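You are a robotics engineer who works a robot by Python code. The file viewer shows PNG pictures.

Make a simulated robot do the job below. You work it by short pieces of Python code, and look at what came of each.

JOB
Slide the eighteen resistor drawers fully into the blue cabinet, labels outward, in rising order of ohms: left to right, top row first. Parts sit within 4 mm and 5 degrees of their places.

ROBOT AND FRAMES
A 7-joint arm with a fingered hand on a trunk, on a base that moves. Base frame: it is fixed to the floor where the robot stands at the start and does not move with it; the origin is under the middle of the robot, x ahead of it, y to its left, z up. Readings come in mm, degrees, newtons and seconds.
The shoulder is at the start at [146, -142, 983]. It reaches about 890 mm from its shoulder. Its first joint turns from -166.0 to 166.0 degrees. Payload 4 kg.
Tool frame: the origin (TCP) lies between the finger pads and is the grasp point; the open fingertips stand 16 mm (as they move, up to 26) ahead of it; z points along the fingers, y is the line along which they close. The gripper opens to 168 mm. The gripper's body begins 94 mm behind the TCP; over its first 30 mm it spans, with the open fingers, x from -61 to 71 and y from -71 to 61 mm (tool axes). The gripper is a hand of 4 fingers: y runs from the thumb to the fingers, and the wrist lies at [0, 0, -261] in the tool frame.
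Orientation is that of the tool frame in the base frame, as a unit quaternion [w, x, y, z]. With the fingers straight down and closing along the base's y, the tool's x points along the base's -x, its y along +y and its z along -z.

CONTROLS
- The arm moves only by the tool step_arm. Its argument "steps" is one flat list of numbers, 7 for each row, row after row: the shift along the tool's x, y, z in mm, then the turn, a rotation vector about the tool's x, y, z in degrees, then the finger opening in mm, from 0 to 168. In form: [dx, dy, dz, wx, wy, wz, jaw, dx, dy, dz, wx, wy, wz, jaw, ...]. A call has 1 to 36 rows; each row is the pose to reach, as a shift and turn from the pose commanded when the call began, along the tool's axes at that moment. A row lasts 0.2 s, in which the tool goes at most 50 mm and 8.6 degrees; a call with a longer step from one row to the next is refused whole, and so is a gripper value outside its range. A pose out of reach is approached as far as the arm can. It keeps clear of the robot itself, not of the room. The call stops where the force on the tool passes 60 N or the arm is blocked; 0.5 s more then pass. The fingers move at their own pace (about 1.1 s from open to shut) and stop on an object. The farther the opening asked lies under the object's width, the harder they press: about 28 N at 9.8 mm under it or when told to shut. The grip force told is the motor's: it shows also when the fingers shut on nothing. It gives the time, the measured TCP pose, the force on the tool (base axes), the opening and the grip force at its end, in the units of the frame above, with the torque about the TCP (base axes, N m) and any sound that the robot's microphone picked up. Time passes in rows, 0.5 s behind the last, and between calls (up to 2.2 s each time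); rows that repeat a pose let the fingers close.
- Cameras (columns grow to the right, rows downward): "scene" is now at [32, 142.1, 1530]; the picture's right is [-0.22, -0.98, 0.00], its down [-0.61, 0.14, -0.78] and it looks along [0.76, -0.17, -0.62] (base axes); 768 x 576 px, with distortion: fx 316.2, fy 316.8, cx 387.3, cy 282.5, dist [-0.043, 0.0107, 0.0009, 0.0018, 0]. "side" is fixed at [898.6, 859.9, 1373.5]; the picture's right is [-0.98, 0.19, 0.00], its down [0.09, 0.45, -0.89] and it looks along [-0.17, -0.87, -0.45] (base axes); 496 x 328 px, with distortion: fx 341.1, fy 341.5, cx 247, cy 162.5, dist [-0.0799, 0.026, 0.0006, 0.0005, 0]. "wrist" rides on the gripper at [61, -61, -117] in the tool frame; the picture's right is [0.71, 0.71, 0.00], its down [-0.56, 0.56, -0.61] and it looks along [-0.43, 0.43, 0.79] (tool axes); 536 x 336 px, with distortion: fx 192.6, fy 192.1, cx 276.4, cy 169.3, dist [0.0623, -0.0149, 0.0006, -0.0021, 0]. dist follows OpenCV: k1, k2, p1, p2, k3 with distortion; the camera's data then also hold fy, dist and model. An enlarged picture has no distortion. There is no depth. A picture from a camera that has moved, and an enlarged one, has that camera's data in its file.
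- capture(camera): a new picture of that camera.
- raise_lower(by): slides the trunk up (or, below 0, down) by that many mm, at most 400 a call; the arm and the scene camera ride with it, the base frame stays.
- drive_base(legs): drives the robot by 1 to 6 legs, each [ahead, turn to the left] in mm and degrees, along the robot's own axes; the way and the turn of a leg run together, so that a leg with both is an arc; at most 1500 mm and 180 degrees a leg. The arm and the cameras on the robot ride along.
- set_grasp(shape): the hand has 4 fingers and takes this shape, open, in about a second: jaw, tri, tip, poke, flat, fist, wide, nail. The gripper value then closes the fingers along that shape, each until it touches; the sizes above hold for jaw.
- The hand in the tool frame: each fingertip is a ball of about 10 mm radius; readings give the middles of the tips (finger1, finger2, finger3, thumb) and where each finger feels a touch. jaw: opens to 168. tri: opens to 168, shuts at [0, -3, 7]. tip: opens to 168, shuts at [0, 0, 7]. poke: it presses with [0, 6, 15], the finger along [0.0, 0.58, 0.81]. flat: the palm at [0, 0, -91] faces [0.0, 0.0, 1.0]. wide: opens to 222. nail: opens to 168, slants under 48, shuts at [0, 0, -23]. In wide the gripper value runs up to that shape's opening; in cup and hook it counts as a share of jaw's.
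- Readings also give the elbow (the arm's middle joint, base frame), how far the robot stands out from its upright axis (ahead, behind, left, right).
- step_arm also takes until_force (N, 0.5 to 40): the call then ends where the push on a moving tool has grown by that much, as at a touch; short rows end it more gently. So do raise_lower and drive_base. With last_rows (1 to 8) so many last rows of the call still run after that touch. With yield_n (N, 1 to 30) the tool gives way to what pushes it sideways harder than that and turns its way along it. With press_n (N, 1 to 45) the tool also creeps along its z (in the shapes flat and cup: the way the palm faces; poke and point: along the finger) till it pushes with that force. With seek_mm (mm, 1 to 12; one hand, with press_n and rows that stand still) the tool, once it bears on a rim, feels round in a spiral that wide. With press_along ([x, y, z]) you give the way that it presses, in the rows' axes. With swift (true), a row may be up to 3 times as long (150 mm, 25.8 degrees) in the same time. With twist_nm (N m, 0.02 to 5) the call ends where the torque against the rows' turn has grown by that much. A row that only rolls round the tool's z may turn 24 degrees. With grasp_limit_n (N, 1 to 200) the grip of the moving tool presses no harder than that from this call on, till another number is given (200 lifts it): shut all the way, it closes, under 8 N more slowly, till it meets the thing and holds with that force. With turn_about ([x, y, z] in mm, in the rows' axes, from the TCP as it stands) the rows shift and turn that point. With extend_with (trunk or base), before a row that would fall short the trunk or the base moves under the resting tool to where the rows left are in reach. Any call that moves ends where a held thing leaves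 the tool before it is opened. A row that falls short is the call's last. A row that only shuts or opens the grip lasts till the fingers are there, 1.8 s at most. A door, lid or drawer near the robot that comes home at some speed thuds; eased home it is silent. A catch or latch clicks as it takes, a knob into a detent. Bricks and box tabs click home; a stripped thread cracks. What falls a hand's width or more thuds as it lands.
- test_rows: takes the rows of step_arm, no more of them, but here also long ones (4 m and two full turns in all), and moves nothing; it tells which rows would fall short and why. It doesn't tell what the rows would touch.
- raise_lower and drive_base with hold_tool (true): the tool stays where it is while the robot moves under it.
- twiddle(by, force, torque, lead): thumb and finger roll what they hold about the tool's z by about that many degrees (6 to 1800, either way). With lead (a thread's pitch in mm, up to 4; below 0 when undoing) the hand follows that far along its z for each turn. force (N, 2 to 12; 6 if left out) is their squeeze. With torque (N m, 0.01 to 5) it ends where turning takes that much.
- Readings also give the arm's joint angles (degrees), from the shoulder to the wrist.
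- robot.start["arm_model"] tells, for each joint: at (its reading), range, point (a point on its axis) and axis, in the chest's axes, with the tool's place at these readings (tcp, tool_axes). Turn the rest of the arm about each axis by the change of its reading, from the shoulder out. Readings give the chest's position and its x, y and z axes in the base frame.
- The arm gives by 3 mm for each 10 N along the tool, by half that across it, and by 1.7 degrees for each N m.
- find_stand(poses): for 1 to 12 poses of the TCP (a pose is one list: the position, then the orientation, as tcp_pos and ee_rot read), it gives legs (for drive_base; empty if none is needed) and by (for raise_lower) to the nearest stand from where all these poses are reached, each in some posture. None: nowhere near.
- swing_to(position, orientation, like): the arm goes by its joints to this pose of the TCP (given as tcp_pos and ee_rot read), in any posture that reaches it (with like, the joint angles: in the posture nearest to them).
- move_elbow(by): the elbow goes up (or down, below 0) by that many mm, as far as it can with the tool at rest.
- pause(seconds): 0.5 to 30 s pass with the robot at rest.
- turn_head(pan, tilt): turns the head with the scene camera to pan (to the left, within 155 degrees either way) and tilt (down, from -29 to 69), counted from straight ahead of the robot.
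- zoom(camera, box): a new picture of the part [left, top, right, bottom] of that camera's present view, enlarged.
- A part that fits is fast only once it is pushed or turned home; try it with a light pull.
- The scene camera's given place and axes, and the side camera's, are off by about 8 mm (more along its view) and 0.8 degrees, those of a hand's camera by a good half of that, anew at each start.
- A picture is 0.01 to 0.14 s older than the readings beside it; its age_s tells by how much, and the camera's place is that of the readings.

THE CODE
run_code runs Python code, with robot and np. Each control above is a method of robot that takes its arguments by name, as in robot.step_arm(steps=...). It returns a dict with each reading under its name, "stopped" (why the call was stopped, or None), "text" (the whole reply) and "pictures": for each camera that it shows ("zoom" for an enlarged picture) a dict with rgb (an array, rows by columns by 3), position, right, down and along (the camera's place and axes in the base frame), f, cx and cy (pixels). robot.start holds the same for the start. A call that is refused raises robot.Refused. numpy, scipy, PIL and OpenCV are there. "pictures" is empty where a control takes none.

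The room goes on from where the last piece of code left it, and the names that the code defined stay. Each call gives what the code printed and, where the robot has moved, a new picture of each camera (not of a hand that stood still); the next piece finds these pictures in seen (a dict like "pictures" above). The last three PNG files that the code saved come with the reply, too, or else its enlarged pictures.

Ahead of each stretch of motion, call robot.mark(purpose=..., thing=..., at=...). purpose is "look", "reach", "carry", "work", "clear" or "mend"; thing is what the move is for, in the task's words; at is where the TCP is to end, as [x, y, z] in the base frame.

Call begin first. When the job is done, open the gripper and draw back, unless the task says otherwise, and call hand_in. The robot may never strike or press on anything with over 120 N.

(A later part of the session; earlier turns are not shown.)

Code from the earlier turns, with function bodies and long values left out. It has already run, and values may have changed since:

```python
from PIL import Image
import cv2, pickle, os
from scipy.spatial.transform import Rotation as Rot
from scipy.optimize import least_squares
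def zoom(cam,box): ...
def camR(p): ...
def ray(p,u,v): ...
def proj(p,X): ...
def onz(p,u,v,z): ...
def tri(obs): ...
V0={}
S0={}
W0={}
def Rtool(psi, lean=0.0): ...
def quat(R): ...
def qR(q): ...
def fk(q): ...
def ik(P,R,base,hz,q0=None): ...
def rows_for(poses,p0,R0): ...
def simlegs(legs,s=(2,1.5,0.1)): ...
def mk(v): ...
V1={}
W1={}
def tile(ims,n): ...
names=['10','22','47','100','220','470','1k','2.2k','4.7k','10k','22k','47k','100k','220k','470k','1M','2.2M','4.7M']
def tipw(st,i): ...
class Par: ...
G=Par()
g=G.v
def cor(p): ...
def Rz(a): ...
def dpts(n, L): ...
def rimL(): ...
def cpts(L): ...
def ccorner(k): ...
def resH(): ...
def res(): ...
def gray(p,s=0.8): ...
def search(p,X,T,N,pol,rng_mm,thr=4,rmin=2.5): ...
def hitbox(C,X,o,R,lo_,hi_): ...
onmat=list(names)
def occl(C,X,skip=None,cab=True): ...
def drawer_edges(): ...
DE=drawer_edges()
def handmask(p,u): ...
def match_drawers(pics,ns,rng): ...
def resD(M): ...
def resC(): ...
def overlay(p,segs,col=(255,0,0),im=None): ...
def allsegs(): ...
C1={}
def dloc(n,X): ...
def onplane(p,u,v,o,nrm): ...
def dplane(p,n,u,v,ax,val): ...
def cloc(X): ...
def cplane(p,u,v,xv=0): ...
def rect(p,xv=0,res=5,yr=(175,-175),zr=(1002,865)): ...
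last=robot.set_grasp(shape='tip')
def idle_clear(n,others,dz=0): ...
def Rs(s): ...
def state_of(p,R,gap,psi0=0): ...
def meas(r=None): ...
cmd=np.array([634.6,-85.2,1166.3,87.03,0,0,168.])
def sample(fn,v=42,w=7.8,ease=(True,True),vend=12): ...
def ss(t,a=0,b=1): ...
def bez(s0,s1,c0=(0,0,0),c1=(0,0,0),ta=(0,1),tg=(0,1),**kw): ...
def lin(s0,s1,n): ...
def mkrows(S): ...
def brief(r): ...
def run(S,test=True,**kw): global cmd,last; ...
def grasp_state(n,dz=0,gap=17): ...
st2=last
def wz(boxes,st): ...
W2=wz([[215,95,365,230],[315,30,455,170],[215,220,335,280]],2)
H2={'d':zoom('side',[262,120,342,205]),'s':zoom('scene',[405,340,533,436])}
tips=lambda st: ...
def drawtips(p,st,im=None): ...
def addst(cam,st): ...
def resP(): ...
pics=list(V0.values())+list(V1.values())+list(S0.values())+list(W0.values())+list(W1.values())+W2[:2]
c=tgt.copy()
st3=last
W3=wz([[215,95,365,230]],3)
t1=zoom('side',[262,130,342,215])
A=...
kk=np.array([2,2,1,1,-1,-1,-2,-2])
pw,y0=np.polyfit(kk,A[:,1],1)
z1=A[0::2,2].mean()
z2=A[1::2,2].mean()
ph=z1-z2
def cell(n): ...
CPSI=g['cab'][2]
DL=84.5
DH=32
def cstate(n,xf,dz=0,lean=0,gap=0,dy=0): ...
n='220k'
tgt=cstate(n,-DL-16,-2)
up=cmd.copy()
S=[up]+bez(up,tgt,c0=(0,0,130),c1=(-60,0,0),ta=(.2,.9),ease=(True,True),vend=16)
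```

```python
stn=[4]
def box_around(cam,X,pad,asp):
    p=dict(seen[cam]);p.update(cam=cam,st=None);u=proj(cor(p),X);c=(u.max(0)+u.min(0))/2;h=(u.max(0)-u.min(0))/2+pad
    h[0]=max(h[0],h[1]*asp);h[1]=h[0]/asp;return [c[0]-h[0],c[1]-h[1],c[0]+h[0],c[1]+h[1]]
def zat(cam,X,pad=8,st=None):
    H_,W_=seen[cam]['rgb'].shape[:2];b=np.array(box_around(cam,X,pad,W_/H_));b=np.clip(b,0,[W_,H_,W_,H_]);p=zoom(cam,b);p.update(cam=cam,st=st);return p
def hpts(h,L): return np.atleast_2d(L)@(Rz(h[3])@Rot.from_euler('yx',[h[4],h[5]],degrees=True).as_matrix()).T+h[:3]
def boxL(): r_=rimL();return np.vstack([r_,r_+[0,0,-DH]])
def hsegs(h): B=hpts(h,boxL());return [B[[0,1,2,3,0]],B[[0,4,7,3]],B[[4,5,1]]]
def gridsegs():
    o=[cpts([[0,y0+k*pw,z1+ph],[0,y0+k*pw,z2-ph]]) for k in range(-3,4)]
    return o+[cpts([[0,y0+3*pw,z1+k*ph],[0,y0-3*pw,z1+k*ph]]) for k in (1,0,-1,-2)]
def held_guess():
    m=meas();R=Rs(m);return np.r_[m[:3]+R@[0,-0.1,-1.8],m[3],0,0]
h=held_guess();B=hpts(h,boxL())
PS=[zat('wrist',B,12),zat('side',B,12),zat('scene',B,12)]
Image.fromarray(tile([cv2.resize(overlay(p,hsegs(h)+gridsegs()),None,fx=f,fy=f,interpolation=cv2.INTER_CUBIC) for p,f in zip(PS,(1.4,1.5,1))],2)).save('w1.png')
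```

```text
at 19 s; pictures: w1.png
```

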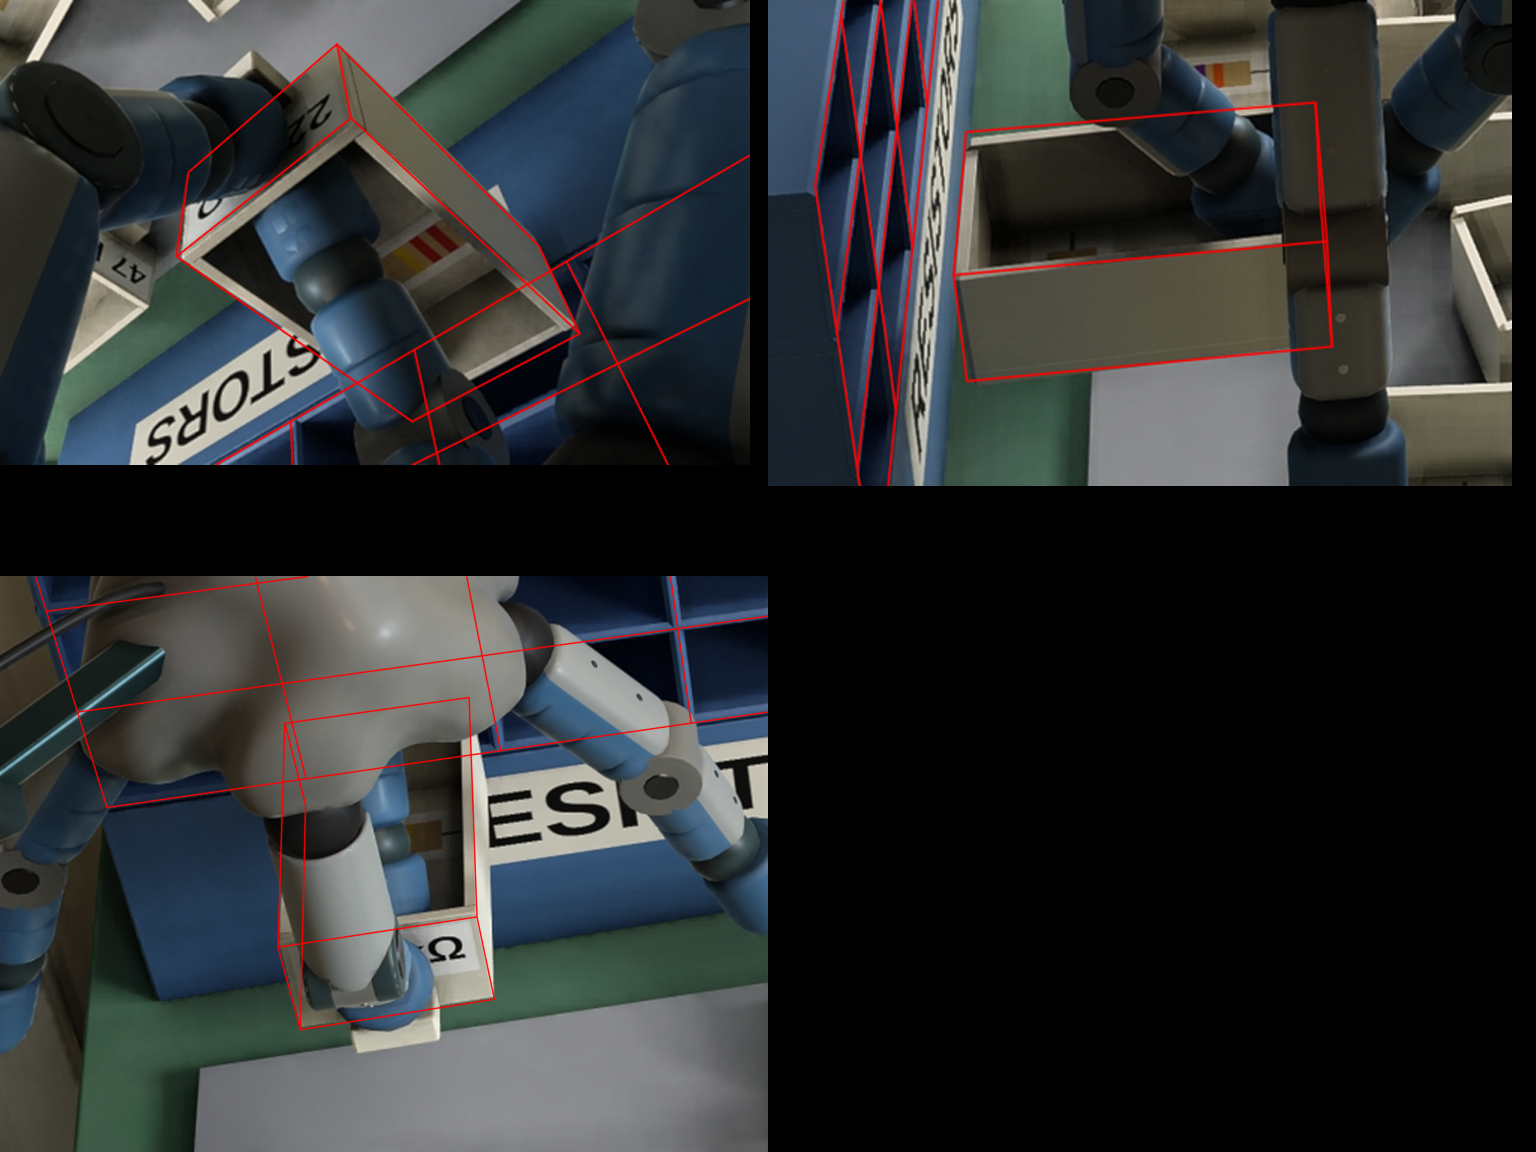

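```python
def ivory(p,u):
    im=p['rgb'];h_,w=im.shape[:2];c=im[np.clip(np.round(u[:,1]).astype(int),0,h_-1),np.clip(np.round(u[:,0]).astype(int),0,w-1)].astype(float)
    return (c[:,0]>c[:,2]+3)&(c.mean(1)>60)
def fit_held(h0,PS,sig=(1.5,1.5,1.5,2,2,2),rngs=(1.8,1.1,.8)):
    h=np.array(h0,float);Lp=np.vstack([e[0](g['dim']) for e in DE]);Q=[cor(p) for p in PS]
    for rng in rngs:
        R=hpts(h,np.eye(3)).T-h[:3,None];M=[]
        for p,q in zip(PS,Q):
            i0=0
            for fn,T,N,pol in DE:
                X=hpts(h,fn(g['dim']));ok,uu,nn,sc=search(p,X,R@T,R@N,pol,rng,thr=2.5)
                ok&=ivory(p,proj(q,X+R@N*pol*1.5))&ivory(p,uu+nn*pol*2)
                if ok.sum()>1: M.append((q,i0+np.where(ok)[0],uu[ok],nn[ok],sc[ok]))
                i0+=len(X)
        def f(h): return np.concatenate([((proj(q,hpts(h,Lp[i]))-U)*NN).sum(1)*SC/.3 for q,i,U,NN,SC in M]+[(h-h0)/np.array(sig)])
        s=least_squares(f,h,loss='cauchy');h=s.x
    e=s.fun[:-6]*.3;return h,len(e),float(np.median(np.abs(e)))
def vs_cell(h,n):
    c=cell(n);return cloc(hpts(h,[DL,0,-DH/2])[0])-c,cloc(hpts(h,[0,0,-DH/2])[0])-c,np.r_[h[3]-CPSI,h[4:]]
print('guess',vs_cell(h,n))
for sel in ([0],[1],[2],[0,1,2]):
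    hh,k,e=fit_held(h,[PS[i] for i in sel]);print(sel,k,round(e,2),vs_cell(hh,n))
m=meas();Rm=Rs(m)
for u,v in [(231,61),(201,58),(215,15)]: print('knuckle',Rm.T@(onplane(PS[1],u,v,m[:3]+Rm@[11,0,0],Rm[:,0])-m[:3]))
t1=zoom('side',[165,175,265,285]);t1.update(cam='side',st=None)
segs=[np.array([m[:3]+Rm@[0,y,z] for z in (10,-160)]) for y in (50,60,70)]+[np.array([m[:3]+Rm@[0,y,z] for y in (40,80)]) for z in (0,-40,-80,-120)]
Image.fromarray(cv2.resize(overlay(t1,segs),None,fx=2,fy=2,interpolation=cv2.INTER_CUBIC)).save('w1.png')
```

```text
guess (array([-16.97,   1.52,   2.8 ]), array([-101.47,    1.67,    2.8 ]), array([-0.1,  0. ,  0. ]))
[0] 52 0.09 (array([-16.96,   1.11,  -0.86]), array([-101.37,    1.82,    2.99]), array([-0.46,  2.61, -0.34]))
[1] 41 0.08 (array([-17.39,   0.98,   0.57]), array([-101.85,    1.14,    3.29]), array([-0.11,  1.84,  0.1 ]))
[2] 16 0.03 (array([-16.31,   0.64,   3.24]), array([-100.8 ,    1.39,    3.42]), array([-0.51,  0.12, -0.14]))
[0, 1, 2] 89 0.12 (array([-17.51,   2.33,   1.66]), array([-101.97,    2.73,    4.35]), array([-0.28,  1.83,  0.43]))
knuckle [ 11.    45.95 -38.47]
knuckle [ 11.    55.9  -40.79]
knuckle [ 11.    49.93 -58.29]
at 19 s; pictures: w1.png
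```

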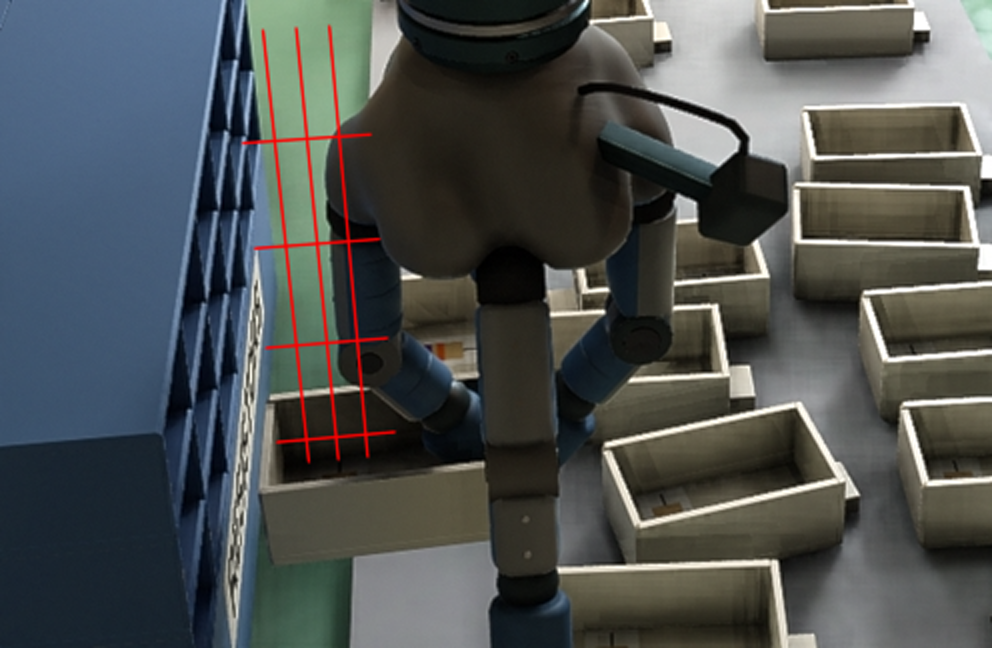

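```python
err=cmd-meas();err[3:]=0
a=cstate(n,-DL-5,-2,lean=2)+err;b=cstate(n,-61,-2,lean=2)+err
r=run(lin(cmd,a,2)+lin(a,b,5),until_force=4)
def look(n,h=None,pad=12,cams=('wrist','side','scene'),fit=True):
    h=held_guess() if h is None else h;B=hpts(h,boxL());PS=[zat(c,B,pad) for c in cams]
    if fit: 
        h,k,e=fit_held(h,PS[:2]);print('fit',k,round(e,2),vs_cell(h,n))
    Image.fromarray(tile([cv2.resize(overlay(p,hsegs(h)),(600,int(600*p['rgb'].shape[0]/p['rgb'].shape[1])),interpolation=cv2.INTER_CUBIC) for p in PS],3)).save('w1.png');return h
h=look(n)
```

```text
7 rows stop=stopped in row 5: the force on the tool changed by as much as was asked; the commanded pose now lies on the row's line, as far along as the tool got meas=[869.2  318.8  912.3   -3.65   1.87  -0.18   0.7 ] cmd=[869.2  318.8  912.3   -3.65   1.87  -0.18   0.  ] F=[0.4, 0.0, 0.1] T=[0.01, 0.01, 0.02] grip=28.4 J=[15.1, -49.7, 43.2, 64.9, 3.7, 70.4, 31.6]
    fingertips: [[97.5, -0.3, 4.8], [-0.4, 9.1, 5.2], [-98.2, -0.2, 5.3], [0.2, -5.3, 6.2]] | touch: [-, [-0.6, 2.8, 4.6], -, [0.1, 0.1, 6.7]] | stopped in row 5: the force on the tool changed by as much as was asked; the commanded pose now lies on the row's line, as far along as the tool got
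fit 64 0.07 (array([ 3.12, -0.18, -1.47]), array([-81.36,  -1.62,  -2.22]), array([ 0.97, -0.51,  0.09]))
at 21 s; pictures: scene, wrist, side, w1.png
```

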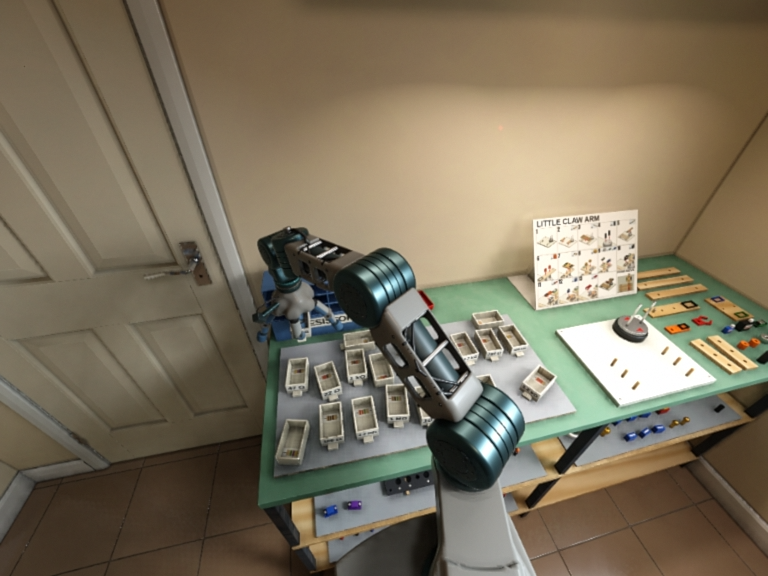

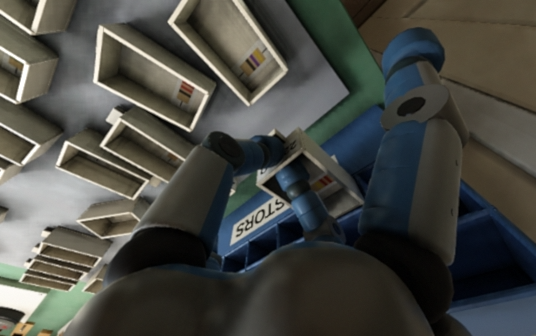

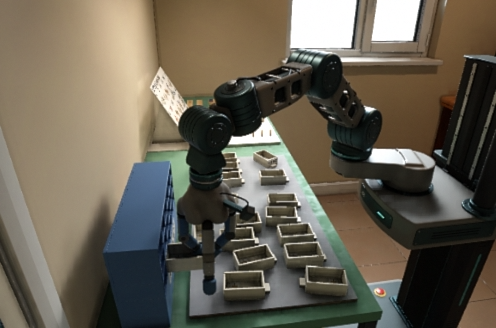

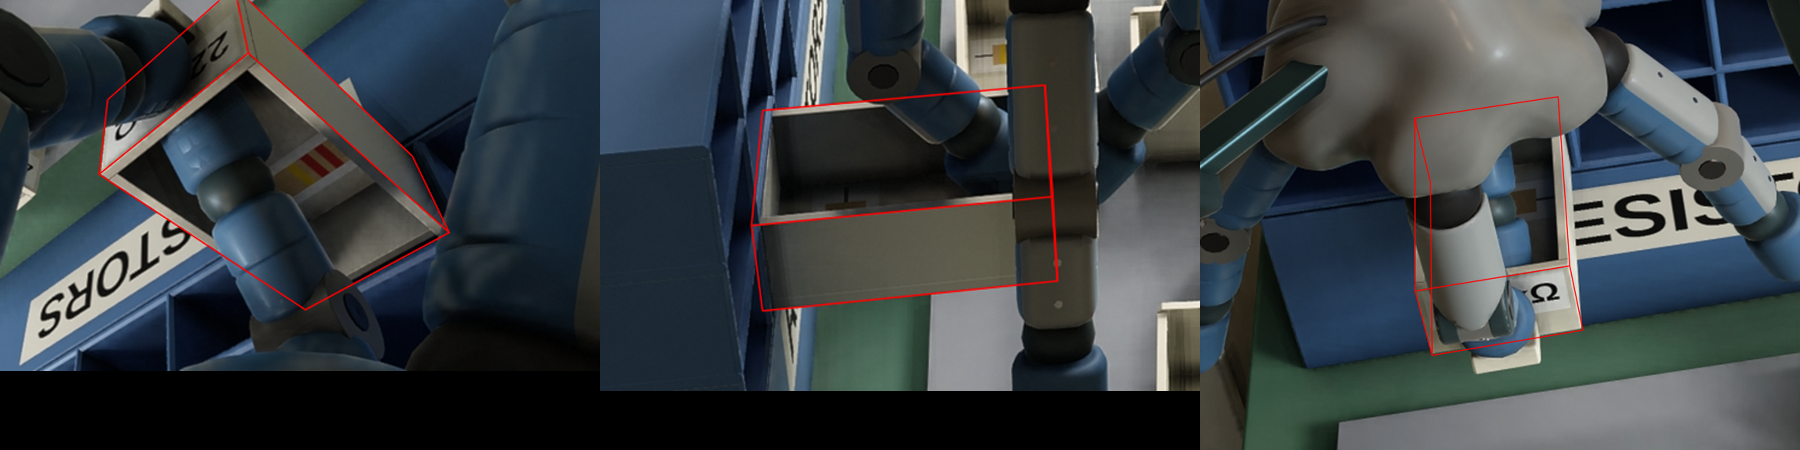

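```python
b=cstate(n,-61,-2.3,lean=1.7);b[3]-=.8
a=b.copy();a[:2]=cstate(n,-78)[:2]
r=run([a]+lin(a,b,4),until_force=5)
h=look(n)
```

```text
5 rows stop=None meas=[887.1  319.8  914.5   -3.98   1.78   0.22   0.7 ] cmd=[889.29 319.9  913.7   -4.27   1.7    0.     0.  ] F=[-0.6, 0.6, -1.4] T=[0.0, 0.04, 0.03] grip=28.2 J=[12.6, -45.0, 45.7, 59.9, 2.6, 72.7, 31.0]
    fingertips: [[97.5, -0.3, 4.8], [-0.4, 9.1, 5.2], [-98.2, -0.2, 5.3], [0.2, -5.3, 6.2]] | touch: [-, [-0.5, 3.0, 4.6], -, [-0.1, 0.4, 5.2]]
fit 44 0.06 (array([21.13,  0.25, -0.21]), array([-63.34,  -0.7 ,   1.78]), array([ 0.65,  1.35, -0.02]))
at 22 s; pictures: scene, wrist, side, w1.png
```

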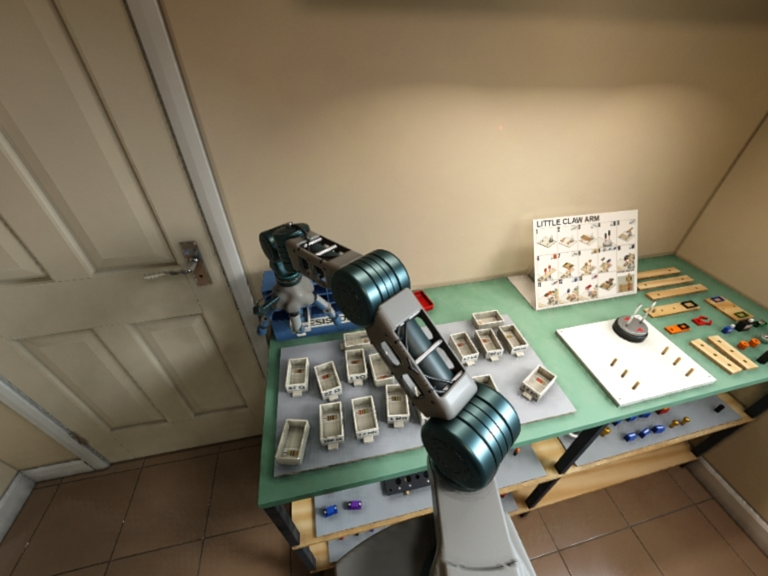

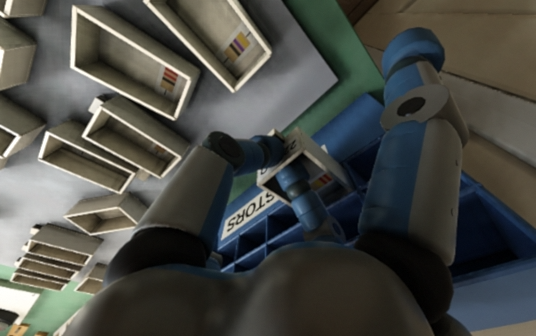

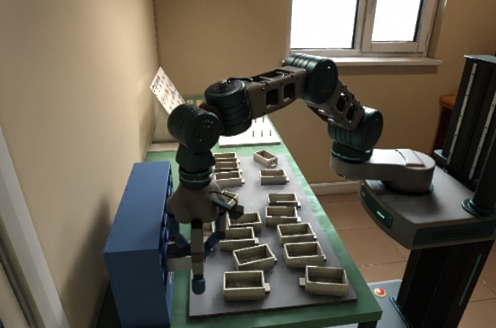

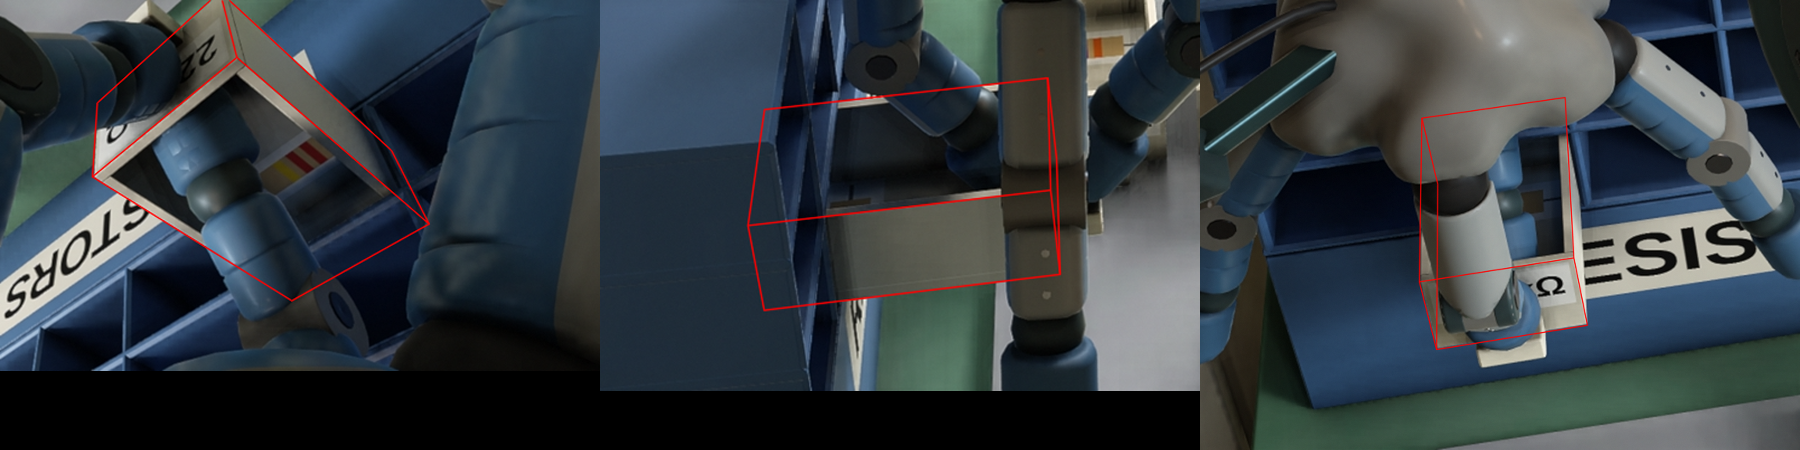

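```python
a=cstate(n,-58.5,-5,lean=4.5);a[3]=cmd[3]
b=cstate(n,-60,-5,lean=5,gap=12);b[3]=cmd[3]
r=run([a,b,b],until_force=6)
h0=held_guess();h0[4]=-5;h0[2]-=2
h=look(n,h0)
```

```text
3 rows stop=None meas=[887.9  319.6  912.4   -3.89   5.03   0.01  11.6 ] cmd=[890.29 319.84 911.    -4.27   5.     0.    12.  ] F=[0.7, -0.2, -0.1] T=[0.03, -0.02, 0.04] grip=0.1 J=[14.5, -49.2, 43.9, 64.1, 7.6, 67.7, 28.5]
    fingertips: [[98.5, 0.2, 4.8], [0.1, 14.3, 5.7], [-99.0, 0.7, 5.2], [0.3, -11.5, 4.6]]
fit 2 0.09 (array([22.86,  0.68,  2.51]), array([-61.38,  -0.06,  -3.97]), array([ 0.51, -4.4 ,  0.08]))
at 23 s; pictures: scene, wrist, side, w1.png
```

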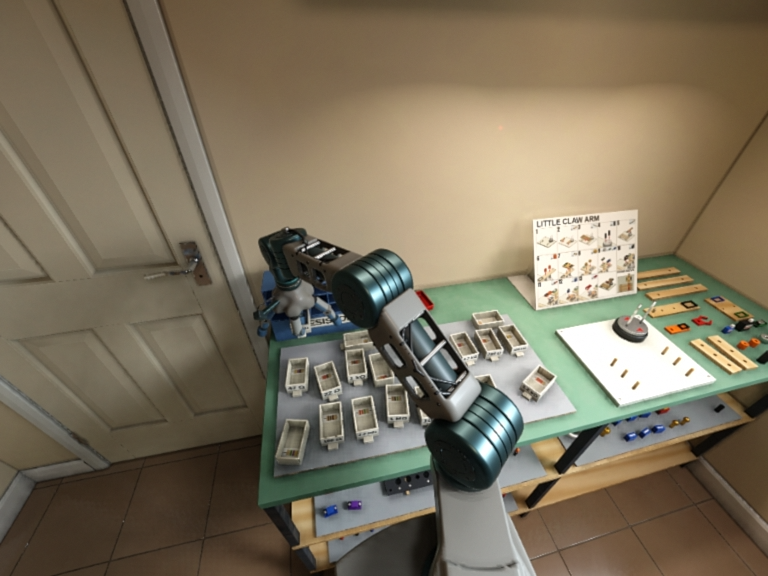

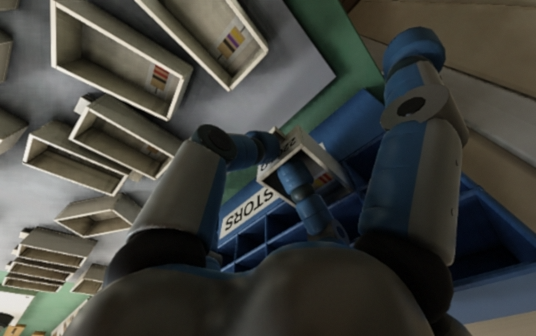

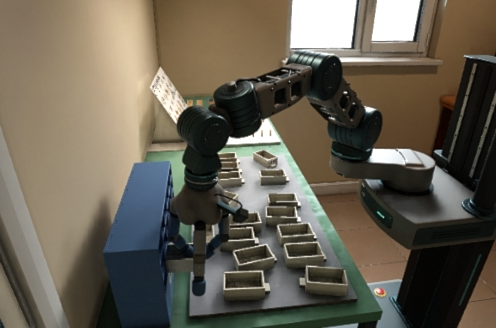

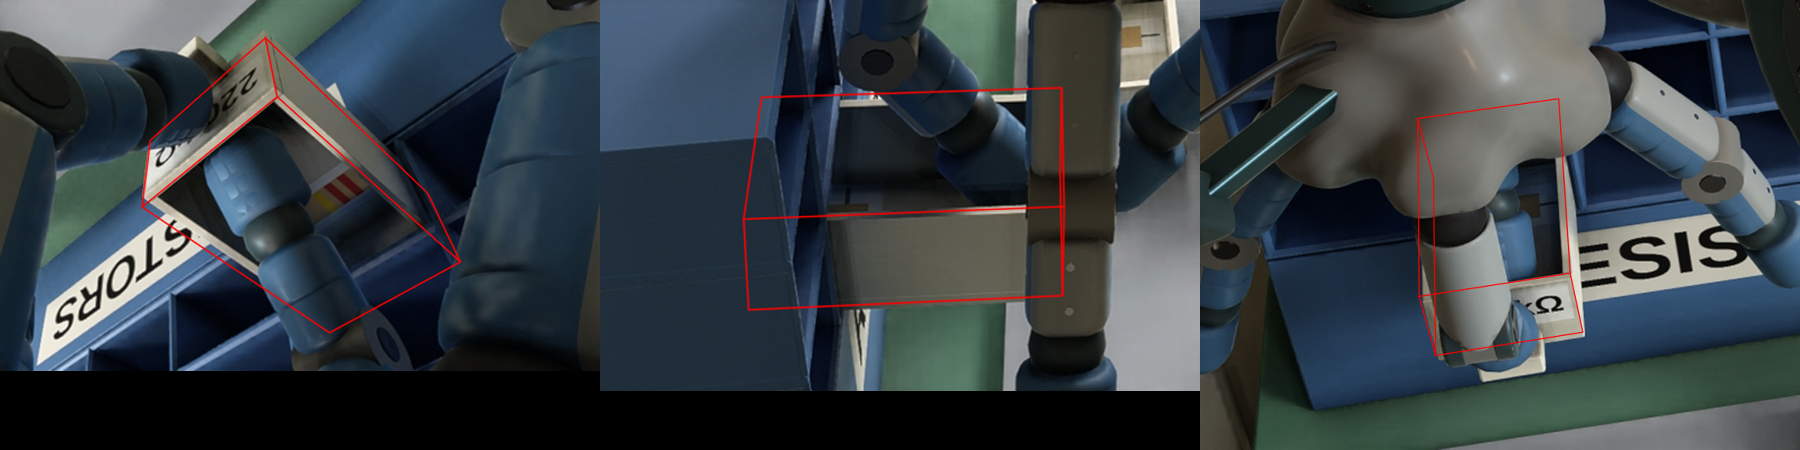

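```python
from scipy.interpolate import CubicSpline, PchipInterpolator
cmd[:3]=meas()[:3]
def hop(n,xd,drop,gap=12,L=40):
    "xd: cabinet-x of the drawer's front face, drop: its front height offset"
    W_=[(xd-2,drop+17,11),(xd-12,drop+23,18),(xd-29,drop+20,25),(xd-41,drop+5,32),(xd-43.5,drop-16,38),(xd-42,drop-34,L)]
    return [cstate(n,x,z,lean=l,gap=gap) for x,z,l in W_]
robot.mark(purpose='reach',thing='tab of the 220 kΩ drawer',at=[float(x) for x in hop(n,-61.5,-6.5)[-1][:3]])
r=run(hop(n,-61.5,-6.5))
h0=np.r_[cpts(cell(n)+[-62.5,0,16-6.5])[0],CPSI,-5,0]
B=np.vstack([hpts(h0,boxL()),tips(last)[1],tips(last)[3]])
PS=[zat(c,B,14) for c in ('wrist','side','scene')]
Image.fromarray(tile([cv2.resize(drawtips(p,last,overlay(p,hsegs(h0))),(600,int(600*p['rgb'].shape[0]/p['rgb'].shape[1])),interpolation=cv2.INTER_CUBIC) for p in PS],3)).save('w1.png')
```

```text
6 rows stop=None meas=[847.2  322.2  874.8   -3.64  40.01   0.29  13.3 ] cmd=[846.87 322.47 875.5   -3.47  40.     0.    12.  ] F=[-0.8, 0.7, -0.3] T=[-0.02, -0.06, 0.01] grip=0.1 J=[27.9, -86.6, 35.0, 103.6, 34.7, 14.8, 42.1]
    fingertips: [[123.5, -0.2, -12.2], [-0.1, 14.8, 6.2], [-124.6, 0.3, -13.0], [0.1, -14.5, 6.3]]
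at 25 s; pictures: scene, wrist, side, w1.png
```

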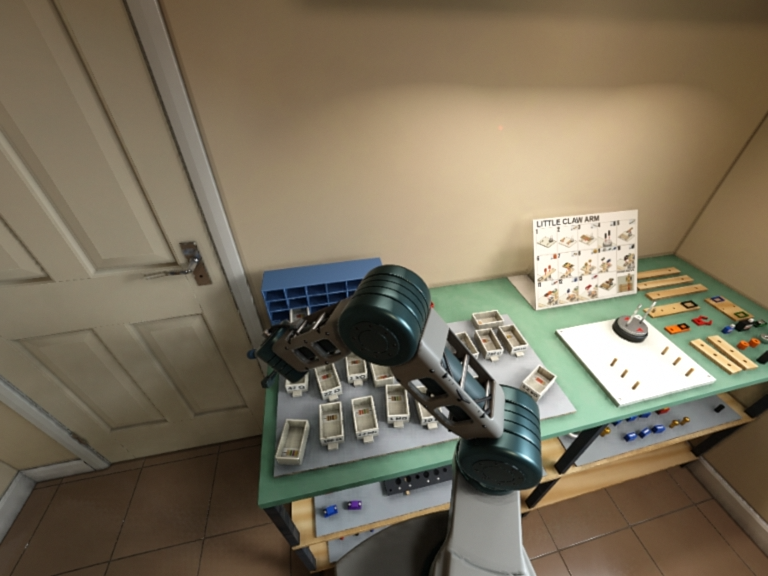

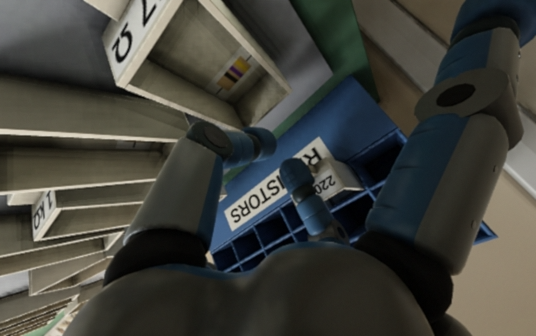

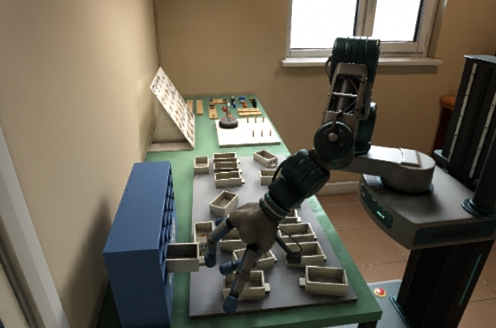

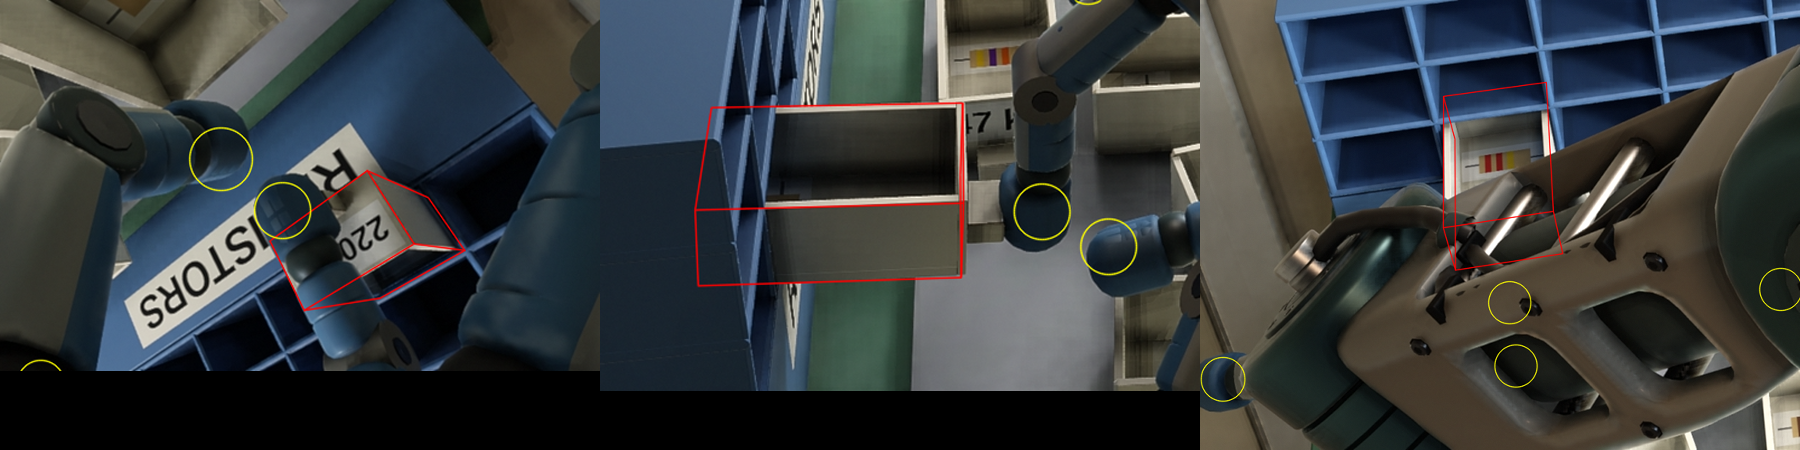

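```python
robot.mark(purpose='work',thing='220 kΩ drawer',at=[float(x) for x in cstate(n,-40,-34)[:3]])
xs=[-97,-90,-83,-76,-68,-60,-53,-48,-45.5,-43.5,-41.5,-39.5,-37.5,-35.5,-33.5]
S=[cstate(n,x,np.interp(x,[-101,-76],[-40.5,-34]),lean=40,gap=12) for x in xs]
r=run(S,until_force=5)
print('tcp cab',cloc(meas()[:3])-cell(n))
h0=np.r_[cpts(cell(n)+[0,0,16-1.2])[0],CPSI,0,0]
def showcell(n,xd=0,cams=('wrist','side','scene'),pad=14):
    h0=np.r_[cpts(cell(n)+[xd,0,16-1.2])[0],CPSI,0,0];B=hpts(h0,boxL())[[0,1,5,4,0]]
    PS=[zat(c,np.vstack([B,hpts(h0,[-13,0,-27])]),pad) for c in cams]
    Image.fromarray(tile([cv2.resize(drawtips(p,last,overlay(p,[B])),(600,int(600*p['rgb'].shape[0]/p['rgb'].shape[1])),interpolation=cv2.INTER_CUBIC) for p in PS],3)).save('w1.png');return PS
PS=showcell(n)
```

```text
15 rows stop=None meas=[914.4  318.2  882.7   -3.58  39.96   0.35  13.  ] cmd=[916.74 318.24 882.    -3.47  40.     0.    12.  ] F=[-2.5, 0.4, 1.4] T=[-0.02, -0.04, -0.02] grip=0.0 J=[26.6, -76.8, 41.0, 90.2, 31.2, 17.8, 32.6]
    fingertips: [[123.5, -0.2, -12.2], [-0.2, 11.1, 5.5], [-124.6, 0.3, -13.0], [0.1, -14.5, 6.3]] | touch: [-, [-0.1, 22.6, 8.9], -, -]
tcp cab [-35.83  -0.18 -17.3 ]
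at 29 s; pictures: scene, wrist, side, w1.png
```

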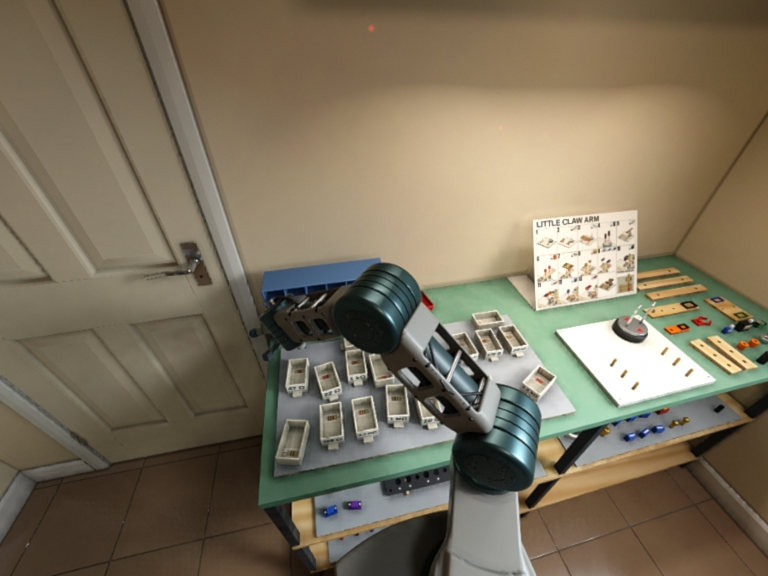

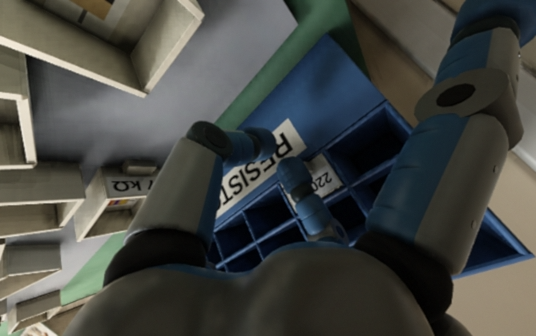

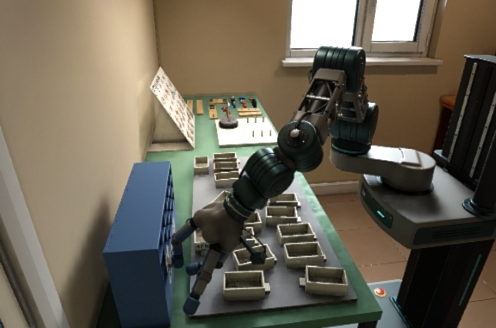

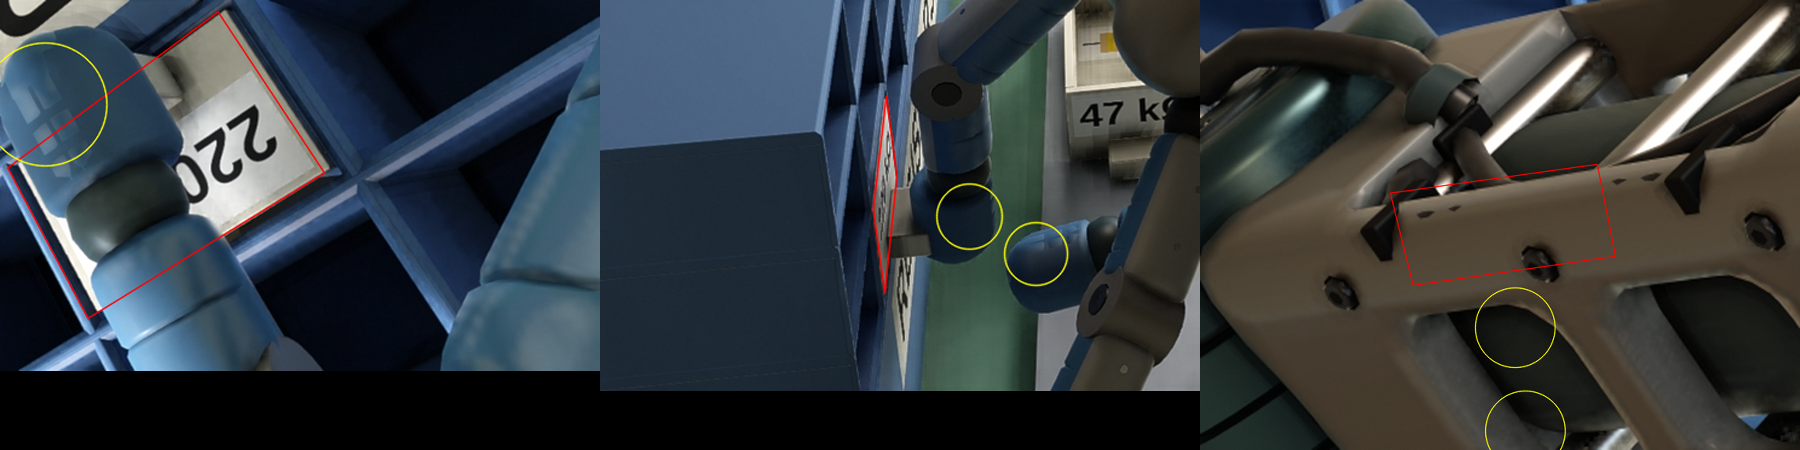

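```python
print([cloc(onz(cor(S0['h']),u,v,g['cab'][5])) for u,v in [(51,222),(70,220),(375,194)]])
def tabx(r=None):
    r=r or last;t=r.get('touch');
    if not t or t[1] in (None,'-'): return None
    return cloc(np.array(r['tcp_pos'])+qR(r['ee_rot'])@np.array(t[1],float))
print(last.get('touch'));x0=tabx();P0=PS
r=run([cstate(n,x,-33.5,lean=40,gap=12) for x in (-31.5,-29.5)],until_force=5)
print(x0,tabx());PS=showcell(n)
```

```text
[array([ 90.16, 167.78, 994.58]), array([ 84.99, 167.64, 994.58]), array([ -0.23, 167.96, 994.58])]
[None, [-0.1, 22.6, 8.9], None, None]
2 rows stop=stopped in row 2: the force on the tool changed by as much as was asked; the commanded pose now lies on the row's line, as far along as the tool got meas=[914.2  320.3  882.1   -3.54  39.89   0.25  12.2 ] cmd=[914.2  320.3  882.1   -3.54  39.89   0.25  12.  ] F=[-7.7, -1.5, -0.5] T=[0.0, -0.03, -0.03] grip=0.0 J=[26.4, -76.6, 41.0, 90.2, 31.3, 18.0, 32.5]
    fingertips: [[123.5, -0.2, -12.2], [0.2, 12.9, 6.1], [-124.6, 0.3, -13.0], [0.1, -14.5, 6.3]] | touch: [-, [-0.6, 20.5, 10.5], -, -] | stopped in row 2: the force on the tool changed by as much as was asked; the commanded pose now lies on the row's line, as far along as the tool got
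[-12.79  82.39 890.39] [-13.69  83.98 887.19]
at 30 s; pictures: scene, wrist, side, w1.png
```

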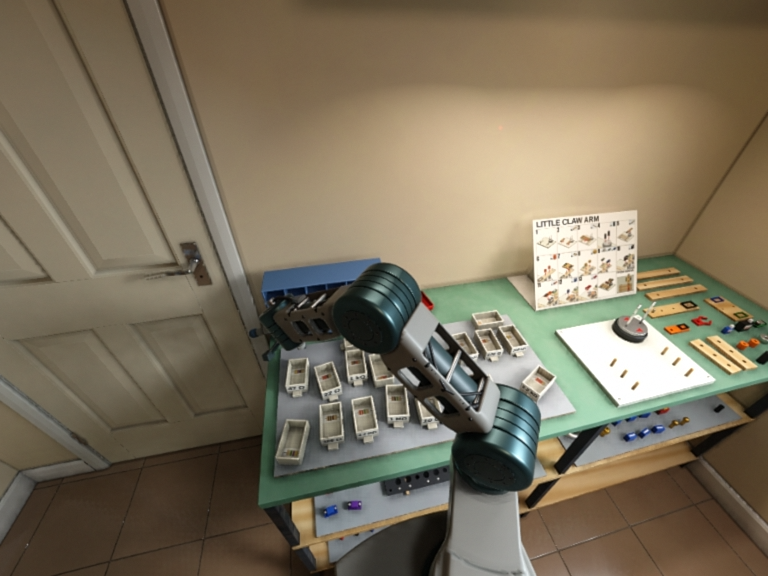

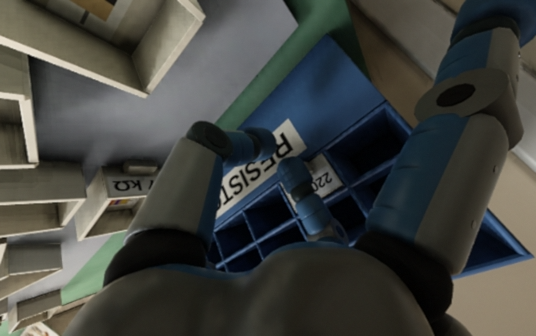

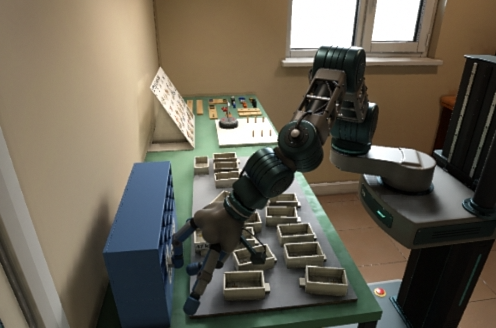

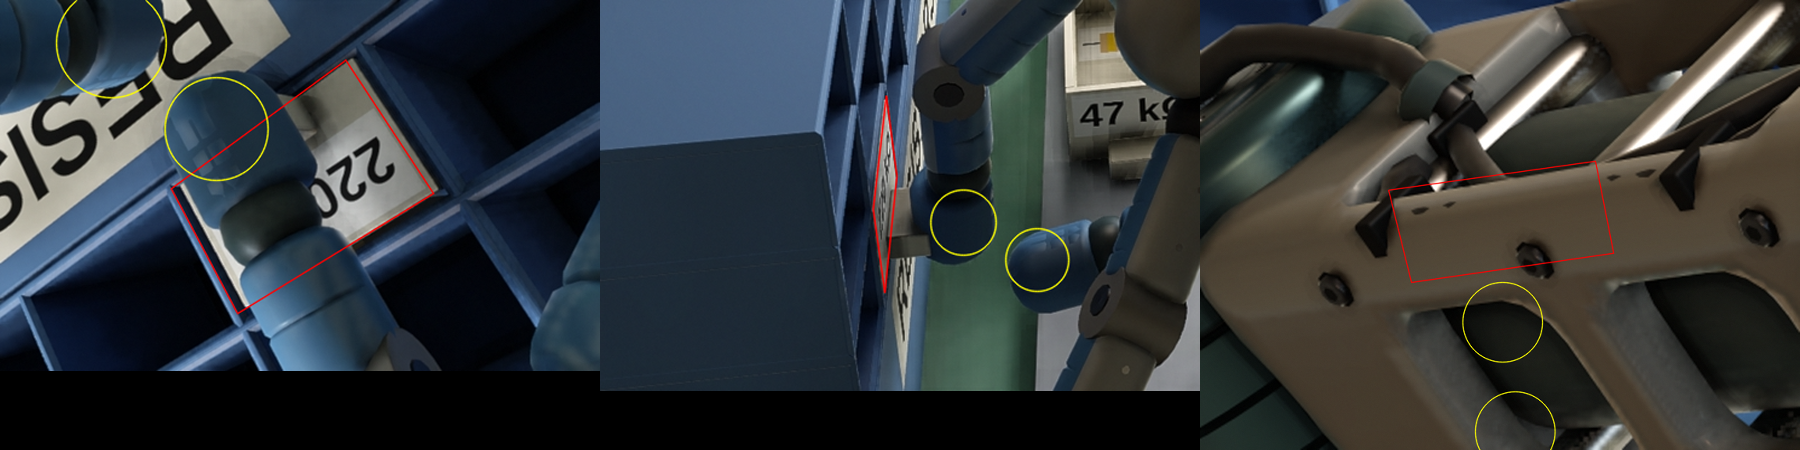

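```python
cmd=cstate(n,-34,-33.5,lean=40,gap=12);done=['220k']
def handmask(p,u): return ~ivory(p,u)
def refit(ns,cams=('side','scene'),show=True,rngs=(4,2,1)):
    ims=[]
    for m in ns:
        old=g['d'+m].copy();PS=[zat(c,dpts(m,boxL()),6) for c in cams]
        for rng in rngs:
            M=match_drawers(PS,[m],rng)
            if not M: break
            G.solve(['d'+m],lambda:np.concatenate(resD(M)+[(g['d'+m]-old)/10]),loss='cauchy')
        e=np.concatenate(resD(M)) if M else np.array([9.])
        print(m,g['d'+m],'moved',g['d'+m]-old,'pts',[len(x[2]) for x in M],'med',np.median(np.abs(e)).round(2))
        if len(e)<25: g['d'+m]=old
        ims+=[cv2.resize(overlay(p,[dpts(m,rimL()[[0,1,2,3,0]])]),(380,int(380*p['rgb'].shape[0]/p['rgb'].shape[1])),interpolation=cv2.INTER_AREA) for p in PS]
    if show: Image.fromarray(tile(ims,4)).save('w2.png')
def spheres(gap,hold):
    a=gap/2+8;o=[]
    for s_ in (1,-1):
        o+=[(0,s_*a,6,9),(0,s_*(a+6),-1,11),(0,s_*(a+20),-19,11),(0,s_*(46+.3*gap),-39,11),(0,s_*(44+.15*gap),-65,11),(0,s_*42,-92,12)]
        o+=[(s_*124,0,-13,12),(s_*84,0,-48,12),(s_*104,0,-30,11)]
        if hold: o+=[(s_*98,0,5,12),(s_*112,0,-3,12),(s_*76,0,-38,12)]
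    return np.array(o+[(0,0,-115,54),(0,0,-170,45),(0,0,-230,50),(67,-67,-125,22)],float)
def sdbox(X,o,R,lo_,hi_):
    x=(X-o)@R;d=np.maximum(lo_-x,x-hi_);return np.linalg.norm(np.maximum(d,0),axis=1)+np.minimum(d.max(1),0)
HELDL=np.array([(x,y,z) for x in (-12,0,28,56,84.5) for y in (-25,0,25) for z in (0,-32) if not (x<0 and (y or not z))])
def clear(S,hold=None,skip=(),s0=None):
    "hold: drawer points in the tool frame, or None. Gives the least clearance per row"
    S=[cmd if s0 is None else s0]+list(S);out=[];x,y,a,W,D,zt,zb=g['cab']
    for i in range(1,len(S)):
        best=(999,'')
        for t in (.5,1):
            s=S[i-1]+(S[i]-S[i-1])*t;sp=spheres(s[6],hold is not None)
            if hold is not None: sp=np.vstack([sp,np.c_[hold,np.zeros(len(hold))]])
            X=sp[:,:3]@Rs(s).T+s[:3];rr=sp[:,3]
            c=[((sdbox(X,np.array([x,y,0]),Rz(a),np.array([0,-W/2,zb]),np.array([D,W/2,zt]))-rr).min(),'cab'),((X[:,2]-806.2-rr).min(),'mat')]
            for m in done: c.append(((sdbox(X,cpts(cell(m))[0],Rz(a),np.array([-12.5,-11,-17]),np.array([0,11,-8]))-rr).min(),'tab'+m))
            for m in onmat:
                if m not in skip: c.append(((sdbox(X,dpts(m,[0,0,0])[0],Rz(g['d'+m][2]),np.array([0,-25,-32]),np.array([84.7,25,0]))-rr).min(),m))
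            best=min([best]+c)
        out.append('%d:%s'%(round(best[0]),best[1]))
    return ' '.join(out)
HOLD=np.c_[HELDL[:,1],HELDL[:,0]-.1,-HELDL[:,2]-2]
refit(['10','470','1M','100k'])
```

```text
10 [586.64  54.33  -8.22] moved [ 0.86 -0.46 -0.12] pts [12, 32] med 0.59
470 [574.19 -99.7   -6.39] moved [-0.35  0.7  -0.32] pts [] med 9.0
1M [611.08 128.41 -12.95] moved [ 0.07 -0.18  0.14] pts [44, 78] med 0.49
100k [ 712.27 -266.36   -4.05] moved [-0.66 -0.08  0.12] pts [54, 37] med 0.29
at 30 s; pictures: w2.png
```

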